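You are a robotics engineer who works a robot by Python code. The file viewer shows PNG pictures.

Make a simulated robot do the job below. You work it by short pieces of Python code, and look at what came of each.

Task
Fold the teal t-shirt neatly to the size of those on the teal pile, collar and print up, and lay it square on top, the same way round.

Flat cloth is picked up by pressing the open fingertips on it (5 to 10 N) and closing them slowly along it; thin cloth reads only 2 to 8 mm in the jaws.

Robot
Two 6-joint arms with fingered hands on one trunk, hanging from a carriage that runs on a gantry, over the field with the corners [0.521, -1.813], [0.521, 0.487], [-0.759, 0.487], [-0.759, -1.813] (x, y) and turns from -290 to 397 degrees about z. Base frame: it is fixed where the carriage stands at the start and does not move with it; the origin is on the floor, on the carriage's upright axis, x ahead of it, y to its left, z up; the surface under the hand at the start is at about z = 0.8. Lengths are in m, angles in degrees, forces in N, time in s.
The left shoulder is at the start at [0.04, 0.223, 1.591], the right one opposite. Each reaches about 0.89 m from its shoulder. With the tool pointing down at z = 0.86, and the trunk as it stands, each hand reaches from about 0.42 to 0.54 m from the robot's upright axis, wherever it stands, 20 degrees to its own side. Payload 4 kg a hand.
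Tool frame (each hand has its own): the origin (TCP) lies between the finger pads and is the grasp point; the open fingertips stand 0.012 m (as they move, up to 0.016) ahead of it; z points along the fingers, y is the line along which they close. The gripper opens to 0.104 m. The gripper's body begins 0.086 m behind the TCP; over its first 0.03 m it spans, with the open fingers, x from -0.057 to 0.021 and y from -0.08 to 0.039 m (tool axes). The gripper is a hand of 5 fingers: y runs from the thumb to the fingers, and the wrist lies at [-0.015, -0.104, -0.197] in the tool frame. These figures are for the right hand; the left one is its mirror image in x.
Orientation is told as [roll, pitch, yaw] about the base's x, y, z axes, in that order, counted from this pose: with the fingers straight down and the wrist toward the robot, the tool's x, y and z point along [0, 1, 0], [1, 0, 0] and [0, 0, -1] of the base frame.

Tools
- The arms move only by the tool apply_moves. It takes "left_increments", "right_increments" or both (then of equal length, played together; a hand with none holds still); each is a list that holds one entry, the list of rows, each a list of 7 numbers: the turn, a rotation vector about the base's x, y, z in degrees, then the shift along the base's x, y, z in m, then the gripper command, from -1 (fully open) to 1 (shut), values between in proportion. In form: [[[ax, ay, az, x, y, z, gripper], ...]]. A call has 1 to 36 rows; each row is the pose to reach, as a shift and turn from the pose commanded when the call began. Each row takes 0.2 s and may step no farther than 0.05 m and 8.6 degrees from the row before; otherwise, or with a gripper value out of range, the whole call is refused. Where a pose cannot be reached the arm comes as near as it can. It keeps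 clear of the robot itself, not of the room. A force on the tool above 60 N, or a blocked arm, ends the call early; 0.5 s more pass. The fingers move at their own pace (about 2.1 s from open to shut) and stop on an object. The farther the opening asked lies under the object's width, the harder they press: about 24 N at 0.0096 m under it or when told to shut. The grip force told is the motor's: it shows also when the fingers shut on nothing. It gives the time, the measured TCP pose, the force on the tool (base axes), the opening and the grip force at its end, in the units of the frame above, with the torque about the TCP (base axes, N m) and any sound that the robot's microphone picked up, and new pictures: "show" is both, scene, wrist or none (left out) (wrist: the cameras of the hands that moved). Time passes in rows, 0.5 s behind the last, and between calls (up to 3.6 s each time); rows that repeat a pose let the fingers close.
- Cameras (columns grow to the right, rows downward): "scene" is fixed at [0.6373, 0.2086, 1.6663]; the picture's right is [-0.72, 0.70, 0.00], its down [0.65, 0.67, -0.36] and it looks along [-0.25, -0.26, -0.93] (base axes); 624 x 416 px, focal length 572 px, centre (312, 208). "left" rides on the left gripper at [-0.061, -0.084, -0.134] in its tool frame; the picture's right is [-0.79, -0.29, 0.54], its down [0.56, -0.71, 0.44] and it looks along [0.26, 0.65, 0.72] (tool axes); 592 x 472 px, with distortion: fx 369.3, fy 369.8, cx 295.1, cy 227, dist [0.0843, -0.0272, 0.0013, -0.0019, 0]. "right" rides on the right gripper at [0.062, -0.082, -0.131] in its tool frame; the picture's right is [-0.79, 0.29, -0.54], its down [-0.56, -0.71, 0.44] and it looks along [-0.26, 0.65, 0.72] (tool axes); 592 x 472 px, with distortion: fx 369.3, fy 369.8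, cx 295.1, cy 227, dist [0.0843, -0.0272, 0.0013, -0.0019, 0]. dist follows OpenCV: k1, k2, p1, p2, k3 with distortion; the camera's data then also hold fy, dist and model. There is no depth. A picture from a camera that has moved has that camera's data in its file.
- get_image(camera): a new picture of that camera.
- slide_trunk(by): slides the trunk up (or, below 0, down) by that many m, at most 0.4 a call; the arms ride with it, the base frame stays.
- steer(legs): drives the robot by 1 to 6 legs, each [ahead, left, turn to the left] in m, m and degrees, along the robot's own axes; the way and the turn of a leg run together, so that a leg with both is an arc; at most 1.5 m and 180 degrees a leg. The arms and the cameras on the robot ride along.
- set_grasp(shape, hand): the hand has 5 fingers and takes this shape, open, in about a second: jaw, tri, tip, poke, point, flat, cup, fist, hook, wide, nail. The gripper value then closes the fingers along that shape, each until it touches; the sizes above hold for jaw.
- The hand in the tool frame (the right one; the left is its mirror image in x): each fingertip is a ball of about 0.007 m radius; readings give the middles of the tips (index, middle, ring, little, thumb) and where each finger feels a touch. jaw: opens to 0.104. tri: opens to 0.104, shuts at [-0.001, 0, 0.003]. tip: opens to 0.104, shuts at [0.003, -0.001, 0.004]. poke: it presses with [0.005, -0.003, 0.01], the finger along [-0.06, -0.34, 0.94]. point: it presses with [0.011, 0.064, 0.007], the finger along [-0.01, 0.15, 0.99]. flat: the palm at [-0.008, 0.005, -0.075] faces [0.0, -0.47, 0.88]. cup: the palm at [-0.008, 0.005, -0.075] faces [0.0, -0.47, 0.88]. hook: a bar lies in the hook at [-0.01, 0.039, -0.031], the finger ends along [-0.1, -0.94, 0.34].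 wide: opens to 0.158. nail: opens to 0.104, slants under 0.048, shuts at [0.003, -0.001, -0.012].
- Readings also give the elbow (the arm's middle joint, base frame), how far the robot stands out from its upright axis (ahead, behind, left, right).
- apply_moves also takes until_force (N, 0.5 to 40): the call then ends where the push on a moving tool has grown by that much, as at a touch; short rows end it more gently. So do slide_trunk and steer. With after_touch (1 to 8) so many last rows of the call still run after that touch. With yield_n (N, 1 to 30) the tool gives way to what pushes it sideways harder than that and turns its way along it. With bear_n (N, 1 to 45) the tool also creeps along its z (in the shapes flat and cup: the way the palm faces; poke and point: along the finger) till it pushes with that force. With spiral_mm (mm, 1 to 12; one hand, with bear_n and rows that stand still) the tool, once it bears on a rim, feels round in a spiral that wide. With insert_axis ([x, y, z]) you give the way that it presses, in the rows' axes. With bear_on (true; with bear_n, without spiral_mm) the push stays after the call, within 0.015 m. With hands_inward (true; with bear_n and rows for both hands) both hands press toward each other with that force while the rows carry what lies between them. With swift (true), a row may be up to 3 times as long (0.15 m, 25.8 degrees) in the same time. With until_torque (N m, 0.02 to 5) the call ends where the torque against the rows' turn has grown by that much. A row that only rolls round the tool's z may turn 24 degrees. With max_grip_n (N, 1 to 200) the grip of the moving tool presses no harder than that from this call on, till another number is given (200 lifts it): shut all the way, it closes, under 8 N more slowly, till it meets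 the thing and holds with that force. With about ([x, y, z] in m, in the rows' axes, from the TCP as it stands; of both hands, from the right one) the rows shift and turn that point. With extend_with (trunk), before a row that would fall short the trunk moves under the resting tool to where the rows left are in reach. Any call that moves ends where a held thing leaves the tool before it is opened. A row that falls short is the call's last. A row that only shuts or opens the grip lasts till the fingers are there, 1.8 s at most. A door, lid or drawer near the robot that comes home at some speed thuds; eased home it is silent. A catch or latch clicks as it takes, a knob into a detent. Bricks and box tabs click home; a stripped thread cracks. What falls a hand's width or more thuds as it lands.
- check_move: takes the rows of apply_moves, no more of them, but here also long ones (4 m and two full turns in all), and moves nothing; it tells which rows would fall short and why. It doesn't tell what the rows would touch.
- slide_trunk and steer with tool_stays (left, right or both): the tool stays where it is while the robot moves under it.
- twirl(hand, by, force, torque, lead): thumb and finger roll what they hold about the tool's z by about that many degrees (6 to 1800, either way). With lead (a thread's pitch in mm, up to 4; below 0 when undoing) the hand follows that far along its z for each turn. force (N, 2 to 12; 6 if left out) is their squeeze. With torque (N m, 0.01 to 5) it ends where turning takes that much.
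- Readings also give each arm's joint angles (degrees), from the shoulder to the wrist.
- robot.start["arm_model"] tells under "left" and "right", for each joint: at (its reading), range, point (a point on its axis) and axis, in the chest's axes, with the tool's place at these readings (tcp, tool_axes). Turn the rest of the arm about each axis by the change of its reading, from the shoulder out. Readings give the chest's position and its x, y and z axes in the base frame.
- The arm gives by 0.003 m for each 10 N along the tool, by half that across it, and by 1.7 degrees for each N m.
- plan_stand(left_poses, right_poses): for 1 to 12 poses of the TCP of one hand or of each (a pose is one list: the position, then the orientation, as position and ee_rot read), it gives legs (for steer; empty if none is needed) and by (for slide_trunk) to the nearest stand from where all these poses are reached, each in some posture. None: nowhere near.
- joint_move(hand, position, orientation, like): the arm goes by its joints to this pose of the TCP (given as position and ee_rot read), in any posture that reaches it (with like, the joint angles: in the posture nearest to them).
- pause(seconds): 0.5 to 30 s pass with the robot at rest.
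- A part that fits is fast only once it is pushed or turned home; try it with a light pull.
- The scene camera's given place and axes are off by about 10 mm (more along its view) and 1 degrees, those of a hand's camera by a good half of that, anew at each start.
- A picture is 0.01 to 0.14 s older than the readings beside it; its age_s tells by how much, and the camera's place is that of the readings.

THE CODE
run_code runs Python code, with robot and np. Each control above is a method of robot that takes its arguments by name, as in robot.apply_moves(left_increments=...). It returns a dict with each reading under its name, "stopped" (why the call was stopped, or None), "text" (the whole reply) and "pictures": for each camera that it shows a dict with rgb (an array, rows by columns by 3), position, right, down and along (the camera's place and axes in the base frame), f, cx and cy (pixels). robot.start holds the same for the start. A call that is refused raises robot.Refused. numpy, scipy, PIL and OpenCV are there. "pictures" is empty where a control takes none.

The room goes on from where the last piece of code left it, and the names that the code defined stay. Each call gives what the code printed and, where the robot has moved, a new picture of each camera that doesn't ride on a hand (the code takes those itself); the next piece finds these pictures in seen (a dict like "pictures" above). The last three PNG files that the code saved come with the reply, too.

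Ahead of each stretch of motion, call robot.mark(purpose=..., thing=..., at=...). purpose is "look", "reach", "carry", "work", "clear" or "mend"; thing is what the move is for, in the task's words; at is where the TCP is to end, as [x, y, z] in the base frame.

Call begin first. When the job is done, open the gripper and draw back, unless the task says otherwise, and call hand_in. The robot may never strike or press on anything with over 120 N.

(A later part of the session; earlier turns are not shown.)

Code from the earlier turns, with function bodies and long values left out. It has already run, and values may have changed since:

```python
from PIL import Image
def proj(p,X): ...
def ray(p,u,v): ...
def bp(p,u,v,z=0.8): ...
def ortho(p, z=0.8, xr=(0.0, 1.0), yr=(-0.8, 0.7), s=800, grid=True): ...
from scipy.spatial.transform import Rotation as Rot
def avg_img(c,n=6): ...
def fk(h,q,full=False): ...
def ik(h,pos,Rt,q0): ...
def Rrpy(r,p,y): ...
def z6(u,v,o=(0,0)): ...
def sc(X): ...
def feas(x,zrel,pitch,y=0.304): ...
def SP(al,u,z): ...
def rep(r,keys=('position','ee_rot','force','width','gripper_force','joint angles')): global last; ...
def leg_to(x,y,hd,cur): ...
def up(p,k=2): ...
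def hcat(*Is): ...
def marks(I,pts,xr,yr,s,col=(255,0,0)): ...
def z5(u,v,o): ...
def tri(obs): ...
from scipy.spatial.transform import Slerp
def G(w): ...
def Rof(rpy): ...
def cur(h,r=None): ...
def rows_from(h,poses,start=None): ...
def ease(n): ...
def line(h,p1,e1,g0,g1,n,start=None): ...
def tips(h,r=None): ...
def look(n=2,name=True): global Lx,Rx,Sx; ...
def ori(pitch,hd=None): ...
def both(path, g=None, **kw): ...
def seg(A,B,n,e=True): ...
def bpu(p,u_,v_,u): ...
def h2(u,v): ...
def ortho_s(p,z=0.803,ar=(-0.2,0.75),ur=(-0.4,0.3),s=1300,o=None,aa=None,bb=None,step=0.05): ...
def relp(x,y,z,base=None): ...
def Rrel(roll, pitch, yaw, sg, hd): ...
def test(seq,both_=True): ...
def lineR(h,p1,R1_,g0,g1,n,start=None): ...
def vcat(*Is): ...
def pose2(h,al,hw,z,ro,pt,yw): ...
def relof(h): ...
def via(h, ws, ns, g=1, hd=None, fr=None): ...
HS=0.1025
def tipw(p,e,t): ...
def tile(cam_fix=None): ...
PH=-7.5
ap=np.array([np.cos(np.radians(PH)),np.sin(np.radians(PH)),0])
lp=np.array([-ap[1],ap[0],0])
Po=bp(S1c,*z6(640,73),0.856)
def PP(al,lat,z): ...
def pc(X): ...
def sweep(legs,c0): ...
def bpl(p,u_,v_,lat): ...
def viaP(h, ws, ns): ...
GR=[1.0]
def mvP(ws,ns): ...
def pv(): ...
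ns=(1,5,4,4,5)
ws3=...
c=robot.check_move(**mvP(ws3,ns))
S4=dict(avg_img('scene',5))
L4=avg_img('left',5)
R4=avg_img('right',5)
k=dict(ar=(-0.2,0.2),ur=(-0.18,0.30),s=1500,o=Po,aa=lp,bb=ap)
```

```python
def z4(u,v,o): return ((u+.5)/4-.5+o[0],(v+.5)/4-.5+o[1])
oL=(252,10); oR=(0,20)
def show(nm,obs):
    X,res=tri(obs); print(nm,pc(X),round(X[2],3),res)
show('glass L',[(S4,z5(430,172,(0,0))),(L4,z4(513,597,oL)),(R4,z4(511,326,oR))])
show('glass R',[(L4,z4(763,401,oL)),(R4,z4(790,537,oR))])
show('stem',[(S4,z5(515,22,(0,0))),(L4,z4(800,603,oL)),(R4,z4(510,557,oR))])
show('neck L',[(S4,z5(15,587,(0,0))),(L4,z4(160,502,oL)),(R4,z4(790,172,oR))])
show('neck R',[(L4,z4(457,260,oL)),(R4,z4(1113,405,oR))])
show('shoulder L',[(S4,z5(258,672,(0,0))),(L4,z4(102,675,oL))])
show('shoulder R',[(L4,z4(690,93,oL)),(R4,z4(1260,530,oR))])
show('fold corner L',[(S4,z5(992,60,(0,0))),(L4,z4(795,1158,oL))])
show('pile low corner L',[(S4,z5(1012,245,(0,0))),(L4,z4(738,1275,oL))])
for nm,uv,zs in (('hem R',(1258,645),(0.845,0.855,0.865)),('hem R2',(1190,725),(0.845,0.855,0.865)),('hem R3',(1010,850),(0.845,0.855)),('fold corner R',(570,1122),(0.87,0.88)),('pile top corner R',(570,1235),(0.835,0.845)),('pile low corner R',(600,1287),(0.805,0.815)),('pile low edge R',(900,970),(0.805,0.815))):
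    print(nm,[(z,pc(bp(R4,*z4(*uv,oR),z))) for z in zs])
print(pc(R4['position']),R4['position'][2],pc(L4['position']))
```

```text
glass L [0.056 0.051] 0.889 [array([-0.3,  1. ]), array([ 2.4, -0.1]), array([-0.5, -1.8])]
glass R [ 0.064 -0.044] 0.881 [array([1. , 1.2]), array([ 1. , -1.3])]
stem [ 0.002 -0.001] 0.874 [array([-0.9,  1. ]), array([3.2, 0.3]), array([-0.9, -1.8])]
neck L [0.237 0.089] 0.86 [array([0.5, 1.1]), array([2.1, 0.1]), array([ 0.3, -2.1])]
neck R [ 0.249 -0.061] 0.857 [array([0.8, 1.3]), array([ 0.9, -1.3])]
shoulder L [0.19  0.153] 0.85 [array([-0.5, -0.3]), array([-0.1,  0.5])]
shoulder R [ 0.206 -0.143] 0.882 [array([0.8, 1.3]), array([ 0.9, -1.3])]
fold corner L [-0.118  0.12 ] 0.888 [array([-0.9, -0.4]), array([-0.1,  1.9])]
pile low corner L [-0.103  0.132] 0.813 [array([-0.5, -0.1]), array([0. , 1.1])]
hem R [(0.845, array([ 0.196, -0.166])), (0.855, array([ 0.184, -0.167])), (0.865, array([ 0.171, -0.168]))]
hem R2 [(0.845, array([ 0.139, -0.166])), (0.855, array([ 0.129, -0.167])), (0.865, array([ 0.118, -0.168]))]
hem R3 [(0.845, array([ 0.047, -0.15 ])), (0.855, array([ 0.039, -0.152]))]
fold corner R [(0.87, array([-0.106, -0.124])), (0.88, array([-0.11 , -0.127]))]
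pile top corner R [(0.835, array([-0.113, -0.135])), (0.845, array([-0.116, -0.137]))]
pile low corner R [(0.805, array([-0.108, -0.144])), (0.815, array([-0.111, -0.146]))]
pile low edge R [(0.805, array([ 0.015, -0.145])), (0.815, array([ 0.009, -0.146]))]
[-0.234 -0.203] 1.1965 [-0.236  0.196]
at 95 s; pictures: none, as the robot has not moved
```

```python
gq=G(0.06)
robot.mark(purpose='reach',thing='teal t-shirt',at=[float(v) for v in PP(0.135,0.19,0.842)])
r=robot.steer(legs=[[0.155,0,0]]); rep(r)
def viaQ(h,ws,ns):
    sg=1 if h=='left' else -1; p,e=cur(h); R_=Rof(e); out=[]
    for w,n in zip(ws,ns):
        p1=PP(w[0],w[1],w[2]); R1_=Rrel(w[3],w[4],w[5],sg,PH); sl=Slerp([0,1],Rot.concatenate([R_,R1_]))
        out+=[(p+(p1-p)*t,sl(min(t,1.0)),gq) for t in (ease(n) if len(ws)==1 else np.arange(1,n+1)/n)]; p,R_=p1,R1_
    return out
def mvQ(wl,wr,ns): return dict(left_increments=rows_from('left',viaQ('left',wl,ns)),right_increments=rows_from('right',viaQ('right',wr,ns)))
hl=(0.135,0.19,0.842,9,0,-5); hr=(0.135,-0.203,0.842,9,0,-5)
c=robot.check_move(**mvQ([hl,(0.135,0.137,0.856,9,0,-5)],[hr,(0.135,-0.144,0.856,9,0,-5)],(9,3))); print([l for l in c['text'].split('\n') if 'fingertips' not in l])
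if c['text'].startswith('every row'):
    r=robot.apply_moves(**mvQ([hl],[hr],(10,))); rep(r); look(3)
    Sc=Sx; im=Sx['rgb'][:220,:260].astype(float); Image.fromarray((255*(im/255)**0.7).astype(np.uint8)).resize((1040,880),Image.BICUBIC).save('a.png')
```

```text
t 97.1 stopped None base [0.0384, -0.4743, -7.4] chest [0.0402, -0.4722, 1.5112]
  left {'position': [0.4639, -0.3132, 1.0599], 'ee_rot': [-10.8, -2.0, -20.3], 'force': [0.1, -0.1, -0.3], 'width': 0.0609, 'gripper_force': 0.1, 'joint angles': [-11.5, 1.1, 0.0, 125.1, 17.9, -76.8, -7.4]}
  right {'position': [0.41, -0.7397, 1.0601], 'ee_rot': [11.0, -2.3, 5.5], 'force': [0.0, -0.4, 0.1], 'width': 0.0595, 'gripper_force': 0.0, 'joint angles': [-12.1, 3.6, 0.0, 125.2, 19.7, -75.5, -5.7]}
["left hand would fall short: row 12 (row 12: the arm would meet the robot's body; short by 0.01 m and 0.0 degrees; the last pose is in reach with the trunk moved by 0.05 m; with extend_with the robot looks for a place from which the rows are in reach)"]
at 97 s; pictures: scene
```

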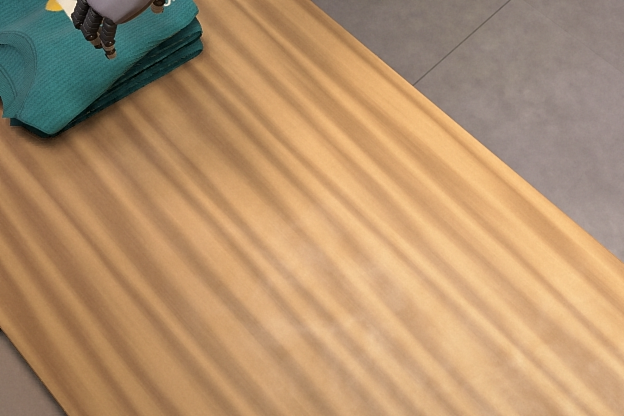

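```python
hl=(0.135,0.19,0.842,14,0,-2); hr=(0.135,-0.203,0.842,14,0,-2)
c=robot.check_move(**mvQ([hl,(0.135,0.132,0.858,14,0,-2)],[hr,(0.135,-0.139,0.858,14,0,-2)],(9,3))); print([l for l in c['text'].split('\n') if 'fingertips' not in l])
def zoomS():
    im=Sx['rgb'][:220,:260].astype(float); Image.fromarray((255*(im/255)**0.7).astype(np.uint8)).resize((1040,880),Image.BICUBIC).save('a.png')
if c['text'].startswith('every row'):
    r=robot.apply_moves(**mvQ([hl],[hr],(10,))); rep(r); look(3); zoomS()
    for h in ('left','right'): print(h,[(pc(t).tolist(),round(t[2],3)) for t in tips(h)])
```

```text
['every row is in reach']
t 99.5 stopped None base [0.0389, -0.4743, -7.4] chest [0.0405, -0.4722, 1.5112]
  left {'position': [0.5813, -0.352, 0.8421], 'ee_rot': [-14.1, 0.3, -5.8], 'force': [0.1, -0.2, -0.1], 'width': 0.0609, 'gripper_force': 0.1, 'joint angles': [12.0, -3.8, 0.0, 57.9, 12.8, -33.0, -2.7]}
  right {'position': [0.5299, -0.7422, 0.8422], 'ee_rot': [13.9, 0.1, -9.5], 'force': [-0.3, -0.6, 0.0], 'width': 0.0595, 'gripper_force': 0.0, 'joint angles': [11.4, -2.1, 0.0, 58.9, 14.5, -33.1, -2.8]}
left [([0.173, 0.182], np.float64(0.841)), ([0.172, 0.2], np.float64(0.836)), ([0.171, 0.219], np.float64(0.835)), ([0.17, 0.243], np.float64(0.841)), ([0.097, 0.188], np.float64(0.839))]
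right [([0.172, -0.195], np.float64(0.841)), ([0.171, -0.213], np.float64(0.835)), ([0.17, -0.232], np.float64(0.836)), ([0.17, -0.257], np.float64(0.842)), ([0.096, -0.202], np.float64(0.839))]
at 99 s; pictures: scene, b.png, a.png
```

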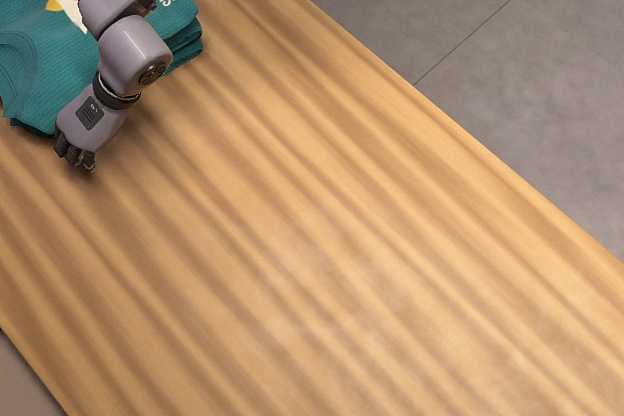

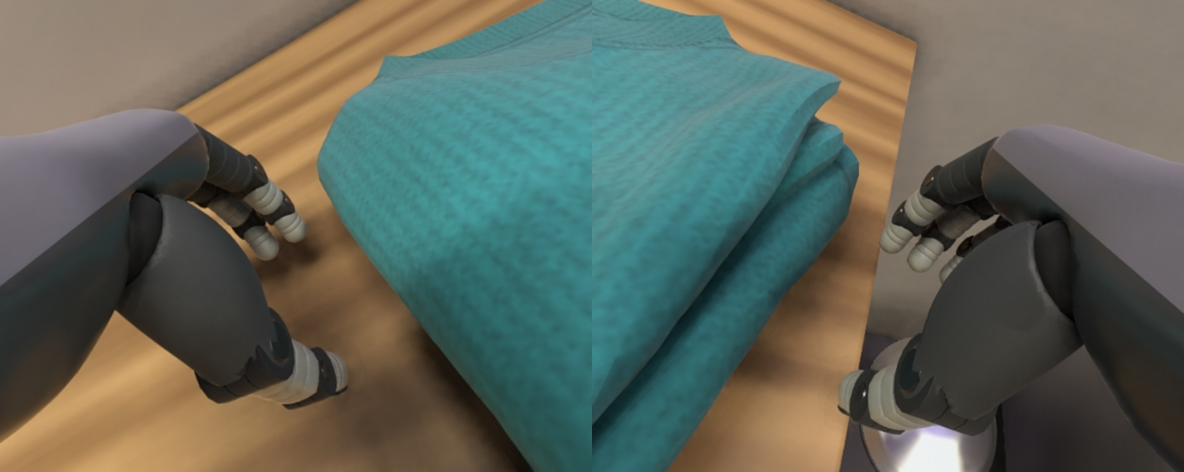

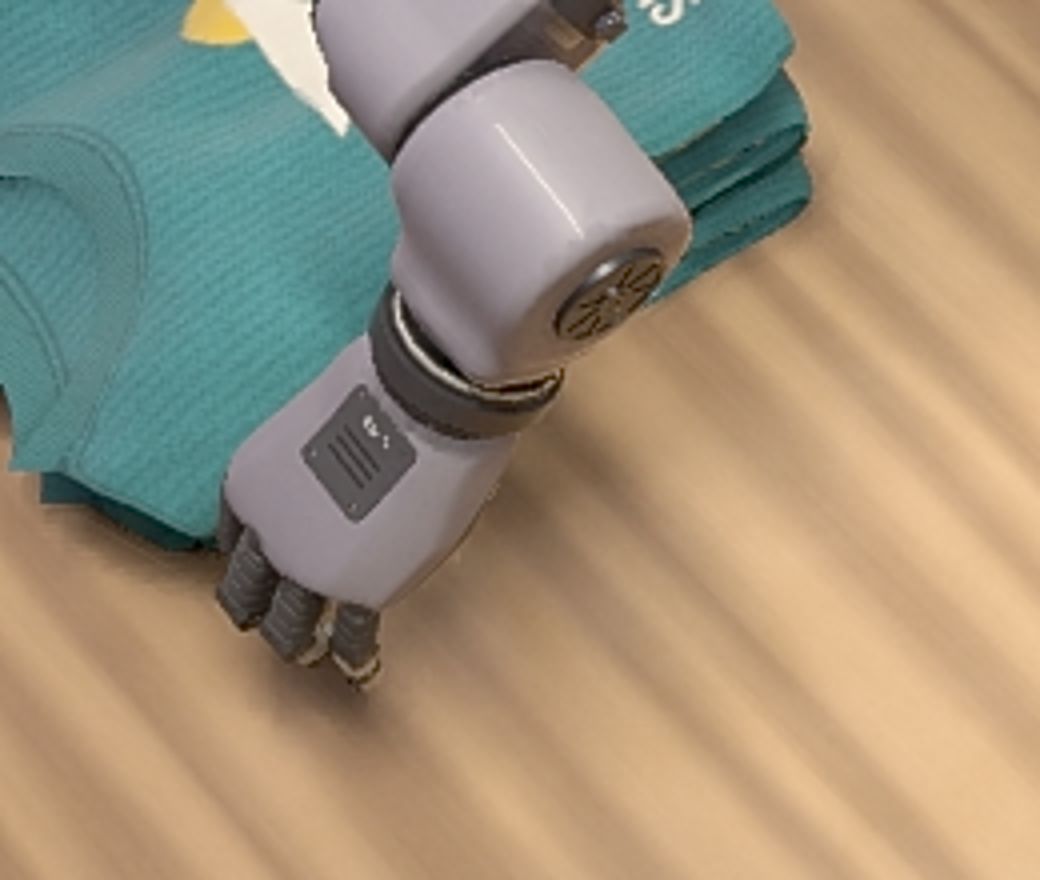

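```python
Lb,Rb=Lx,Rx
robot.mark(purpose='work',thing='teal t-shirt',at=[float(v) for v in PP(0.135,0.138,0.858)])
r=robot.apply_moves(**mvQ([(0.135,0.163,0.843,14,0,-2),(0.135,0.138,0.858,14,0,-2)],[(0.135,-0.174,0.843,14,0,-2),(0.135,-0.143,0.858,14,0,-2)],(3,4)),until_force=3); rep(r); look(3); zoomS()
```

```text
t 102.1 stopped stopped in row 6 (left hand): the force on the tool changed by as much as was asked; the commanded pose now lies on the row's line, as far along as the tool got base [0.0389, -0.4743, -7.4] chest [0.0406, -0.4721, 1.5112]
  left {'position': [0.5779, -0.388, 0.8495], 'ee_rot': [-13.7, -0.2, -5.1], 'force': [0.6, 3.0, 0.6], 'width': 0.0609, 'gripper_force': 0.2, 'joint angles': [11.2, -8.2, 0.0, 58.7, 4.3, -32.1, 2.7]}
  right {'position': [0.5356, -0.7014, 0.8489], 'ee_rot': [13.9, 0.0, -9.7], 'force': [-0.6, -2.1, 0.0], 'width': 0.0598, 'gripper_force': 0.0, 'joint angles': [10.7, -6.7, 0.0, 59.8, 6.6, -32.9, 1.8]}
at 102 s; pictures: scene, b.png, a.png
```

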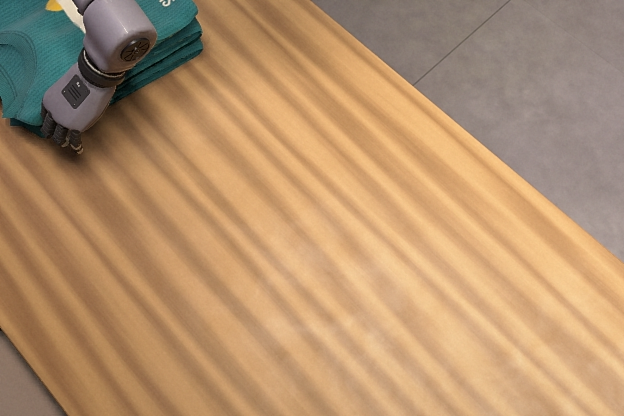

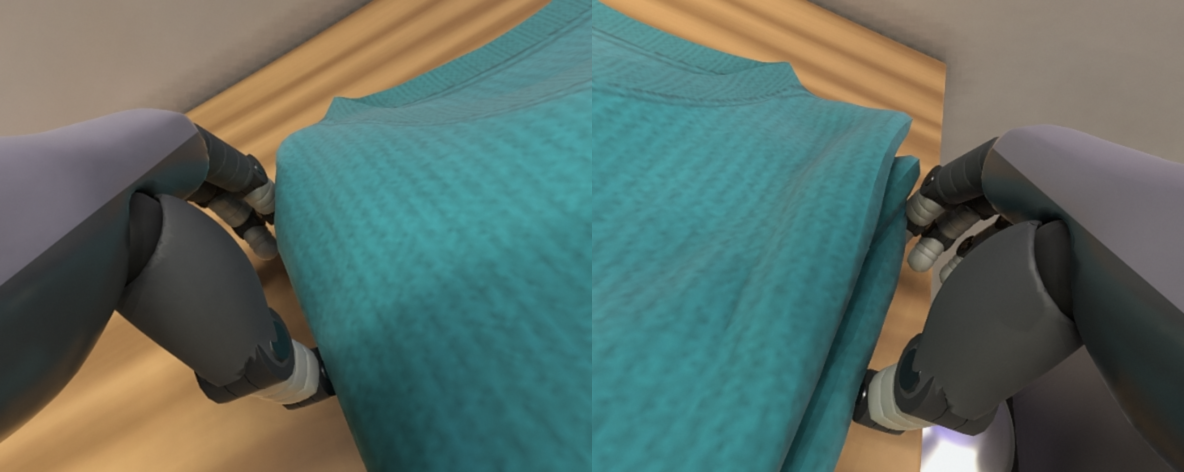

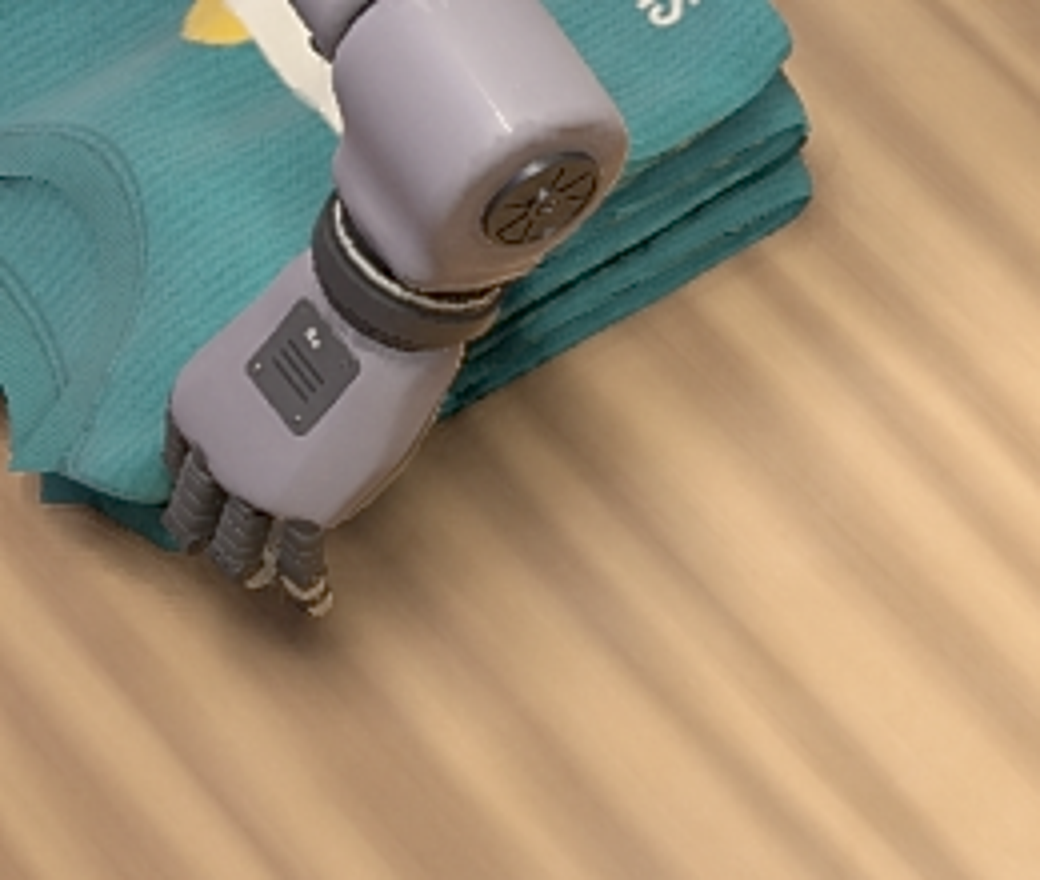

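```python
print(pc(cur('left')[0]),pc(cur('right')[0]))
r=robot.apply_moves(**mvQ([(0.135,0.152,0.864,14,0,-2),(0.135,0.138,0.870,14,0,-2)],[(0.135,-0.159,0.861,14,0,-2),(0.135,-0.144,0.866,14,0,-2)],(3,3)),until_force=3); rep(r); look(3); zoomS()
print(pc(cur('left')[0]),pc(cur('right')[0]))
```

```text
[0.136 0.154] [ 0.135 -0.162]
t 103.7 stopped stopped in row 5 (left hand): the force on the tool changed by as much as was asked; the commanded pose now lies on the row's line, as far along as the tool got base [0.0389, -0.4743, -7.4] chest [0.0406, -0.4721, 1.5111]
  left {'position': [0.5754, -0.3933, 0.8653], 'ee_rot': [-14.4, -0.2, -5.6], 'force': [0.0, 0.8, 1.1], 'width': 0.0612, 'gripper_force': 0.0, 'joint angles': [9.5, -8.9, 0.0, 64.1, 4.6, -35.8, 2.2]}
  right {'position': [0.5368, -0.6957, 0.8622], 'ee_rot': [14.2, -0.4, -9.4], 'force': [-0.1, -0.1, 0.0], 'width': 0.0602, 'gripper_force': 0.1, 'joint angles': [9.4, -7.4, 0.0, 63.9, 6.0, -35.3, 1.9]}
[0.134 0.149] [ 0.136 -0.156]
at 104 s; pictures: scene, b.png, a.png
```

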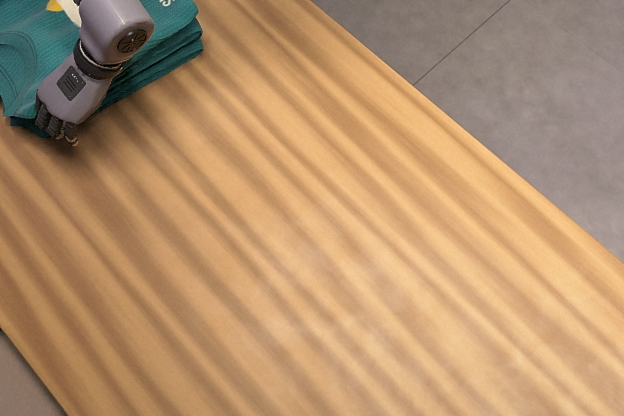

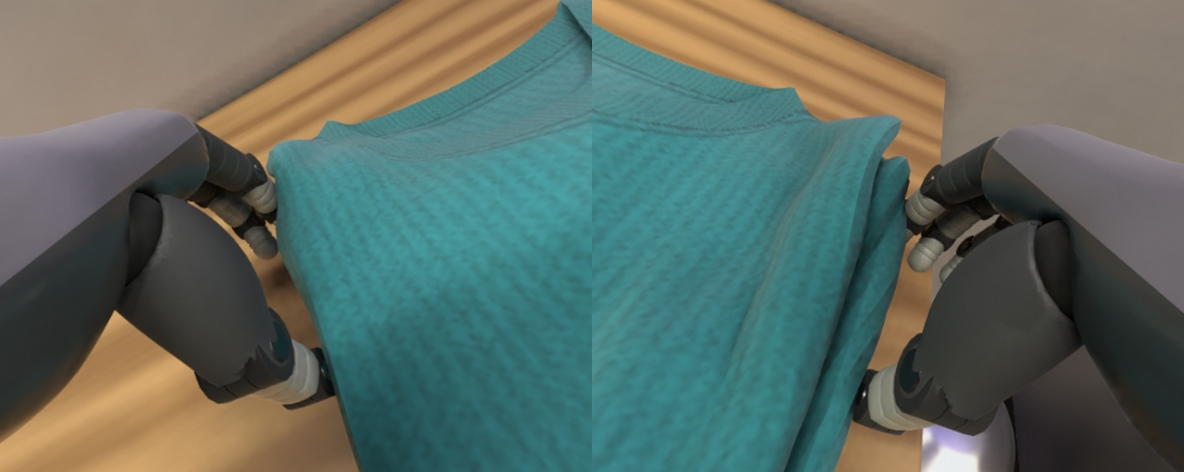

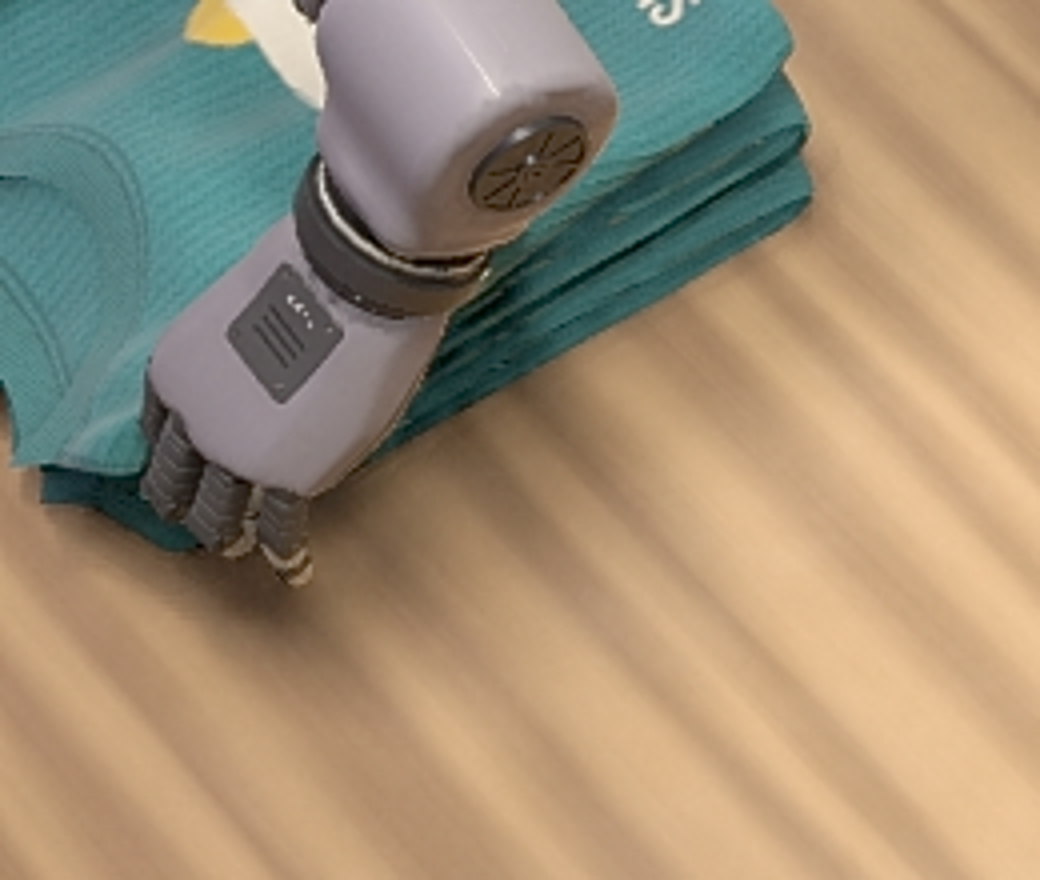

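```python
r=robot.apply_moves(**mvQ([(0.135,0.136,0.869,14,0,-2)],[(0.135,-0.142,0.865,14,0,-2)],(3,)),until_force=4); rep(r)
print(pc(cur('left')[0]),pc(cur('right')[0])); Lp=avg_img('left',2); Rp=avg_img('right',2)
wl=[(0.135,0.185,0.869,14,0,-1),(0.08,0.205,0.95,13,-1,6),(-0.04,0.21,1.08,12,2,13)]
wr=[(0.135,-0.192,0.866,14,0,-1),(0.08,-0.211,0.95,13,-1,6),(-0.04,-0.216,1.08,12,2,13)]
c=robot.check_move(**mvQ(wl,wr,(4,4,6))); print([l for l in c['text'].split('\n') if 'fingertips' not in l])
if c['text'].startswith('every row'):
    robot.mark(purpose='clear',thing='teal t-shirt',at=[float(v) for v in PP(-0.04,0.21,1.08)])
    r=robot.apply_moves(**mvQ(wl,wr,(4,4,6))); rep(r); look(4); pv()
    vcat(hcat(up(Lp,1),up(Rp,1)),hcat(up(Lx,1),up(Rx,1))).save('b.png')
```

```text
t 104.7 stopped stopped in row 2 (left hand): the force on the tool changed by as much as was asked; the commanded pose now lies on the row's line, as far along as the tool got base [0.0389, -0.4743, -7.4] chest [0.0407, -0.4722, 1.5112]
  left {'position': [0.576, -0.3948, 0.8658], 'ee_rot': [-14.1, -0.1, -5.5], 'force': [0.0, 0.5, 2.7], 'width': 0.0605, 'gripper_force': 0.1, 'joint angles': [9.7, -9.1, 0.0, 63.9, 3.7, -35.9, 2.6]}
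  right {'position': [0.537, -0.6942, 0.862], 'ee_rot': [14.1, -0.4, -9.6], 'force': [0.0, 0.0, -0.2], 'width': 0.0602, 'gripper_force': 0.0, 'joint angles': [9.4, -7.7, 0.0, 63.7, 5.3, -35.1, 2.4]}
[0.135 0.147] [ 0.136 -0.155]
['every row is in reach']
t 108.1 stopped None base [0.0389, -0.4743, -7.4] chest [0.0406, -0.4721, 1.5111]
  left {'position': [0.4094, -0.3093, 1.0789], 'ee_rot': [-12.0, 2.2, -20.5], 'force': [-0.1, 0.1, 0.1], 'width': 0.0605, 'gripper_force': 0.0, 'joint angles': [-17.3, 0.5, 0.0, 134.6, 17.4, -84.7, -5.3]}
  right {'position': [0.3536, -0.7321, 1.0795], 'ee_rot': [11.9, 2.2, 5.8], 'force': [-0.2, 0.2, -0.2], 'width': 0.0602, 'gripper_force': 0.0, 'joint angles': [-18.3, 4.5, 0.0, 135.1, 19.7, -83.2, -2.5]}
at 108 s; pictures: scene, a.png, c.png, b.png
```

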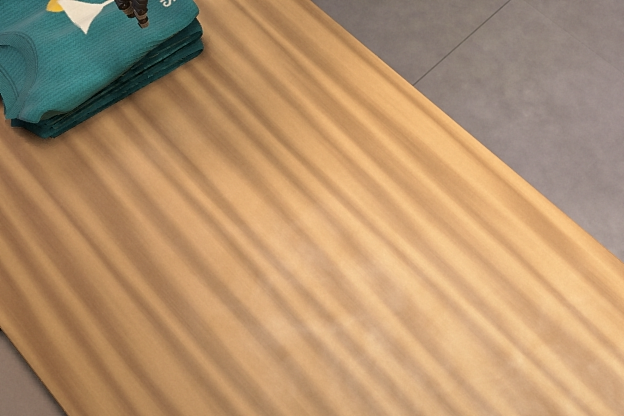

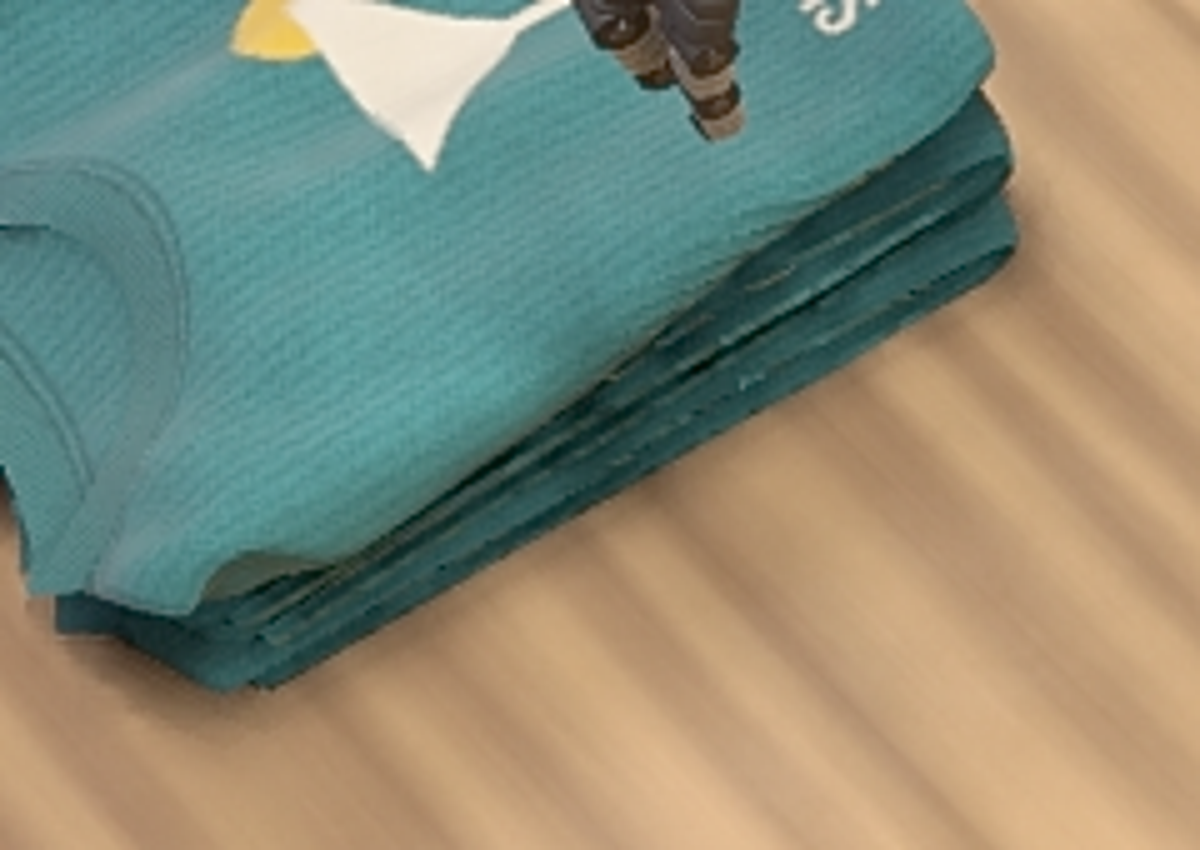

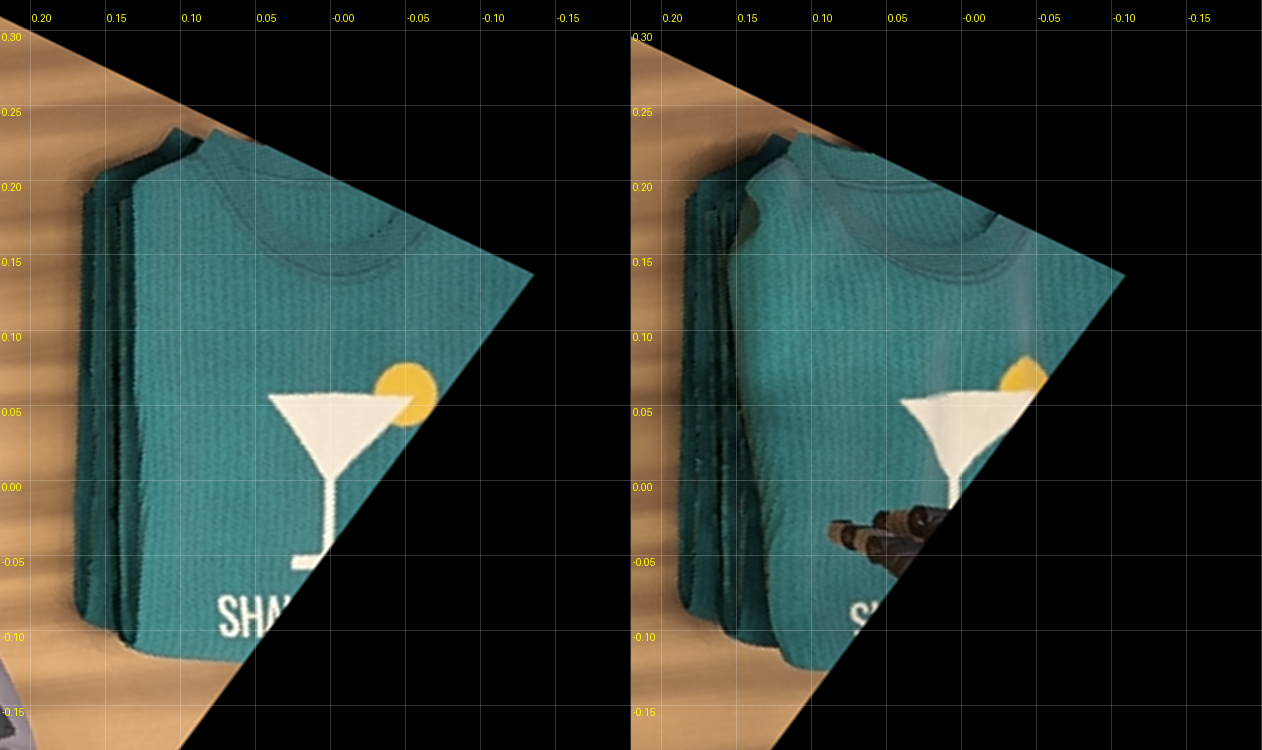

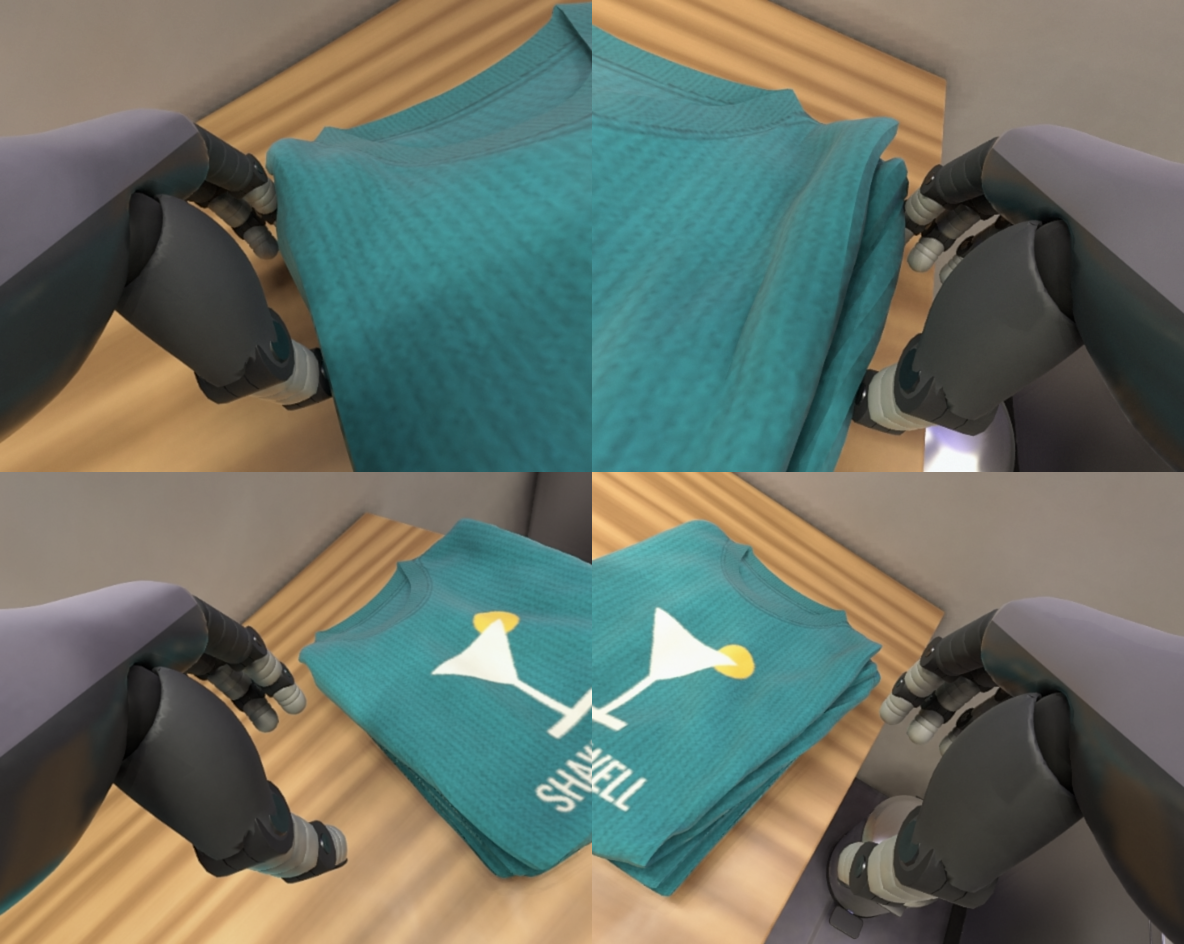

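```python
S5=dict(avg_img('scene',5)); S5['cx']-=1.0; S5['cy']-=1.7; L5=avg_img('left',5); R5=avg_img('right',5)
Image.fromarray(L5['rgb'][30:430,272:592]).resize((960,1200),Image.BICUBIC).save('a.png')
Image.fromarray(R5['rgb'][30:430,0:320]).resize((960,1200),Image.BICUBIC).save('b.png')
k=dict(ar=(-0.2,0.2),ur=(-0.18,0.30),s=1500,o=Po,aa=lp,bb=ap)
hcat(ortho_s(L5,0.87,**k),ortho_s(R5,0.87,**k)).save('c.png')
```

```text
at 108 s; pictures: a.png, b.png, c.png
```

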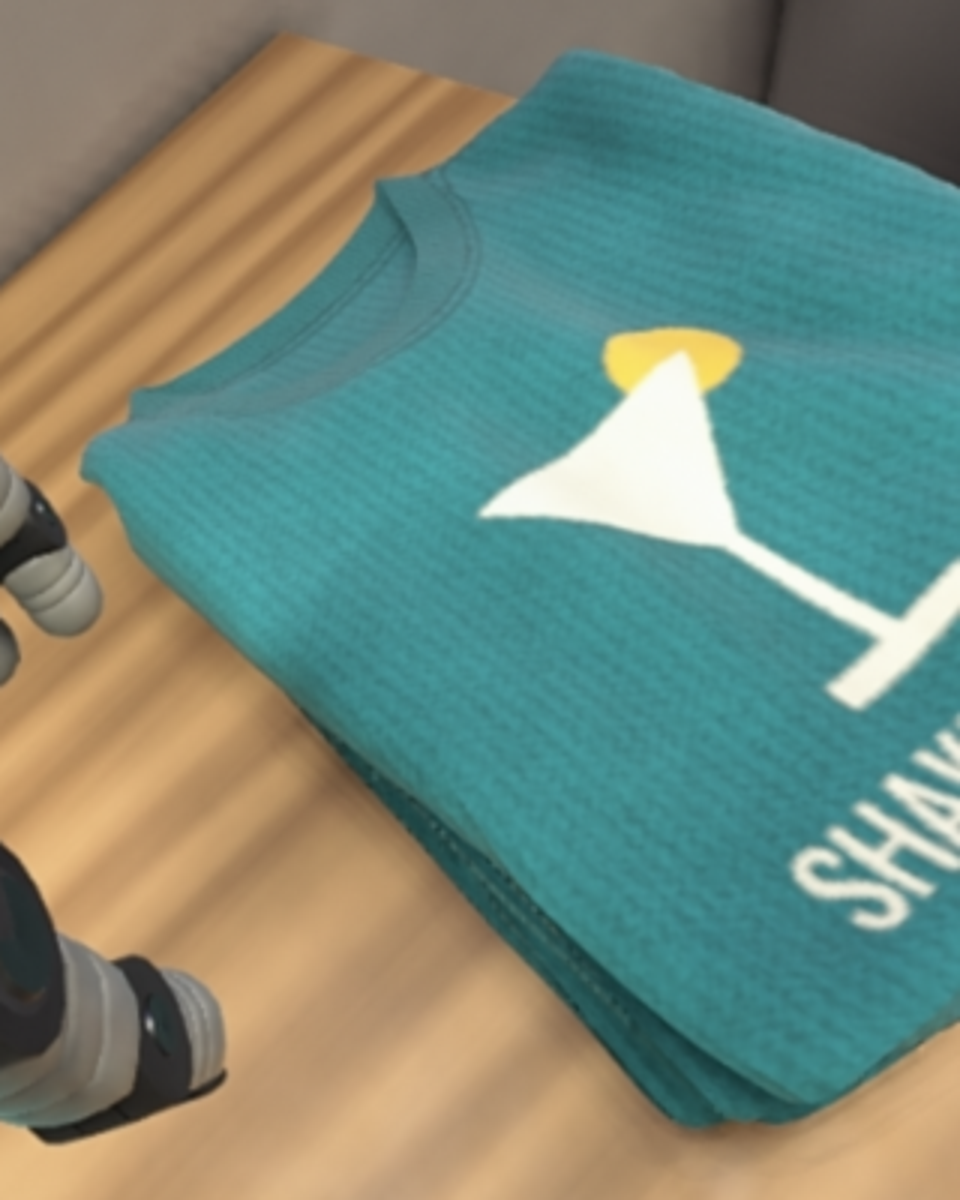

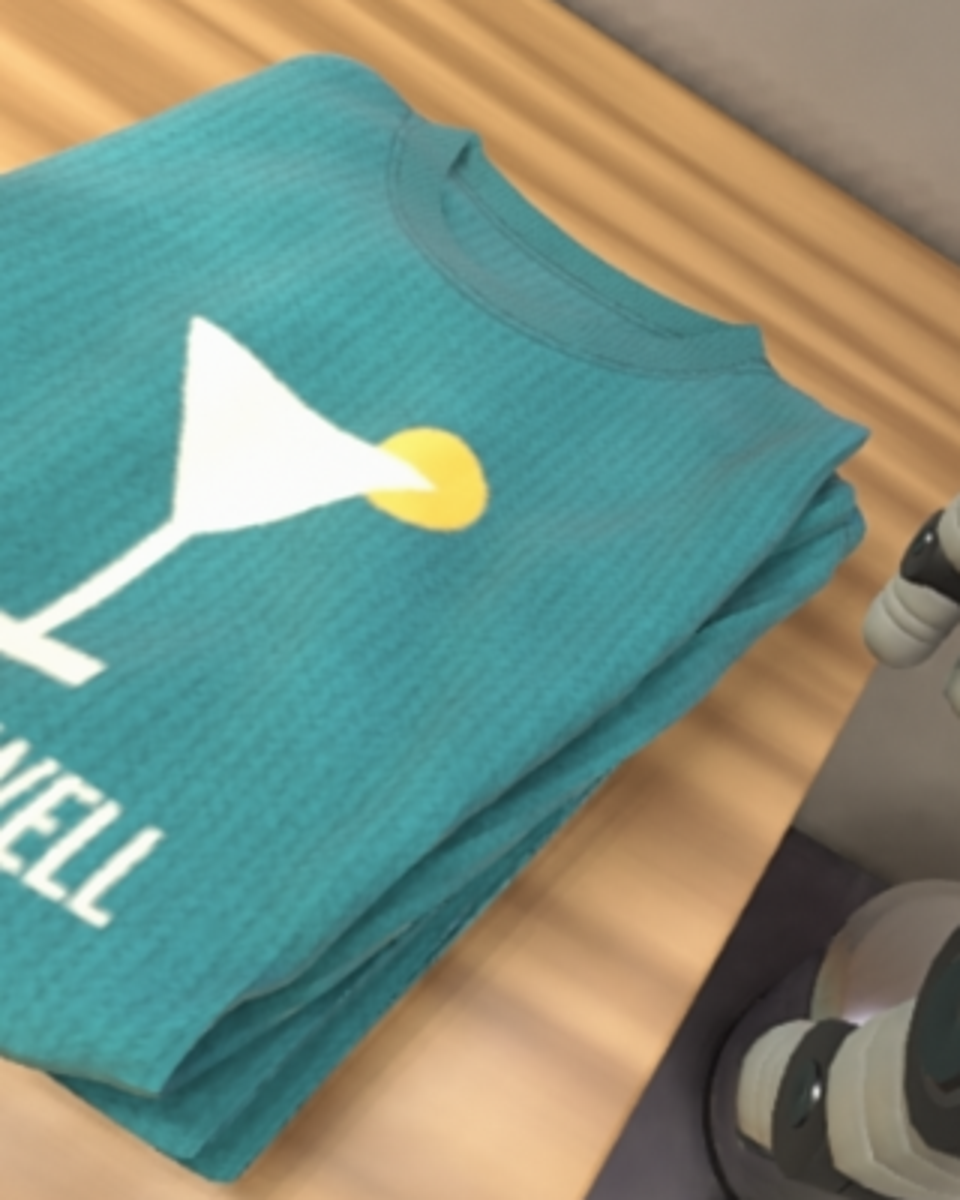

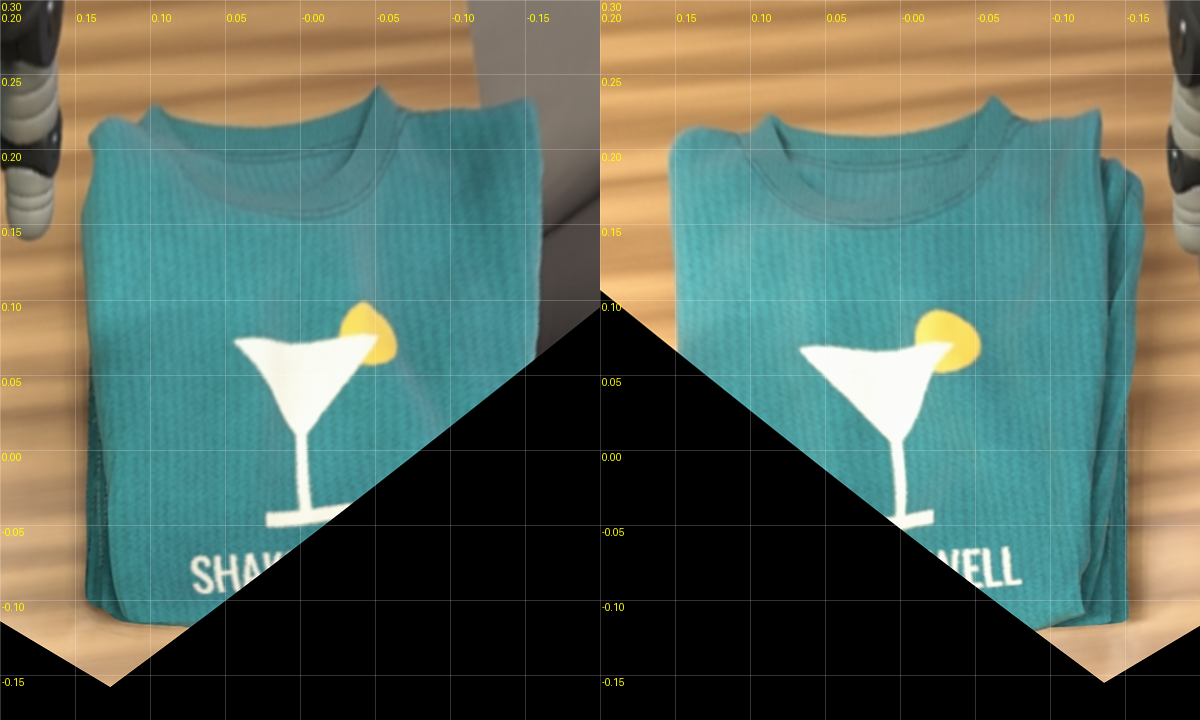

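```python
def mvR(w,ns): return dict(right_increments=rows_from('right',viaQ('right',w,ns)))
w1=[(0.08,-0.208,0.94,14,0,4),(0.14,-0.19,0.853,15,0,-1)]
w2=[(0.14,-0.165,0.853,15,0,-1),(0.14,-0.155,0.863,15,0,-1),(0.14,-0.135,0.868,15,0,-1)]
c=robot.check_move(**mvR(w1+w2,(6,5,2,2,3))); print([l for l in c['text'].split('\n') if 'fingertips' not in l])
if c['text'].startswith('every row'):
    robot.mark(purpose='reach',thing='teal t-shirt',at=[float(v) for v in PP(0.14,-0.19,0.853)])
    r=robot.apply_moves(**mvR(w1,(6,5))); rep(r)
    robot.mark(purpose='work',thing='teal t-shirt',at=[float(v) for v in PP(0.14,-0.135,0.868)])
    r=robot.apply_moves(**mvR(w2,(2,2,3)),until_force=6); rep(r); look(2); zoomS(); print(pc(cur('right')[0]))
```

```text
['every row is in reach']
t 110.7 stopped None base [0.0389, -0.4743, -7.4] chest [0.0405, -0.4722, 1.5112]
  left {'position': [0.4095, -0.3095, 1.0788], 'ee_rot': [-12.0, 2.3, -20.5], 'force': [-0.1, 0.2, -0.2], 'width': 0.0605, 'gripper_force': 0.1, 'joint angles': [-17.2, 0.6, 0.0, 134.6, 17.5, -84.8, -5.2]}
  right {'position': [0.5371, -0.7302, 0.8528], 'ee_rot': [15.4, 0.2, -8.3], 'force': [-0.3, 0.2, -0.2], 'width': 0.0602, 'gripper_force': 0.1, 'joint angles': [11.8, -2.7, 0.0, 60.6, 15.9, -35.6, -3.9]}
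t 113.4 stopped None base [0.0389, -0.4744, -7.4] chest [0.0406, -0.4725, 1.5112]
  left {'position': [0.4097, -0.3099, 1.0788], 'ee_rot': [-12.1, 2.3, -20.5], 'force': [-0.2, 0.2, -0.1], 'width': 0.0605, 'gripper_force': 0.2, 'joint angles': [-17.2, 0.7, 0.0, 134.6, 17.6, -84.8, -5.1]}
  right {'position': [0.5445, -0.6761, 0.8688], 'ee_rot': [14.8, 0.1, -8.6], 'force': [0.1, -2.3, 0.9], 'width': 0.0595, 'gripper_force': 0.0, 'joint angles': [10.4, -9.4, 0.0, 63.5, 4.5, -36.5, 2.2]}
[ 0.141 -0.136]
at 114 s; pictures: scene, b.png, a.png
```

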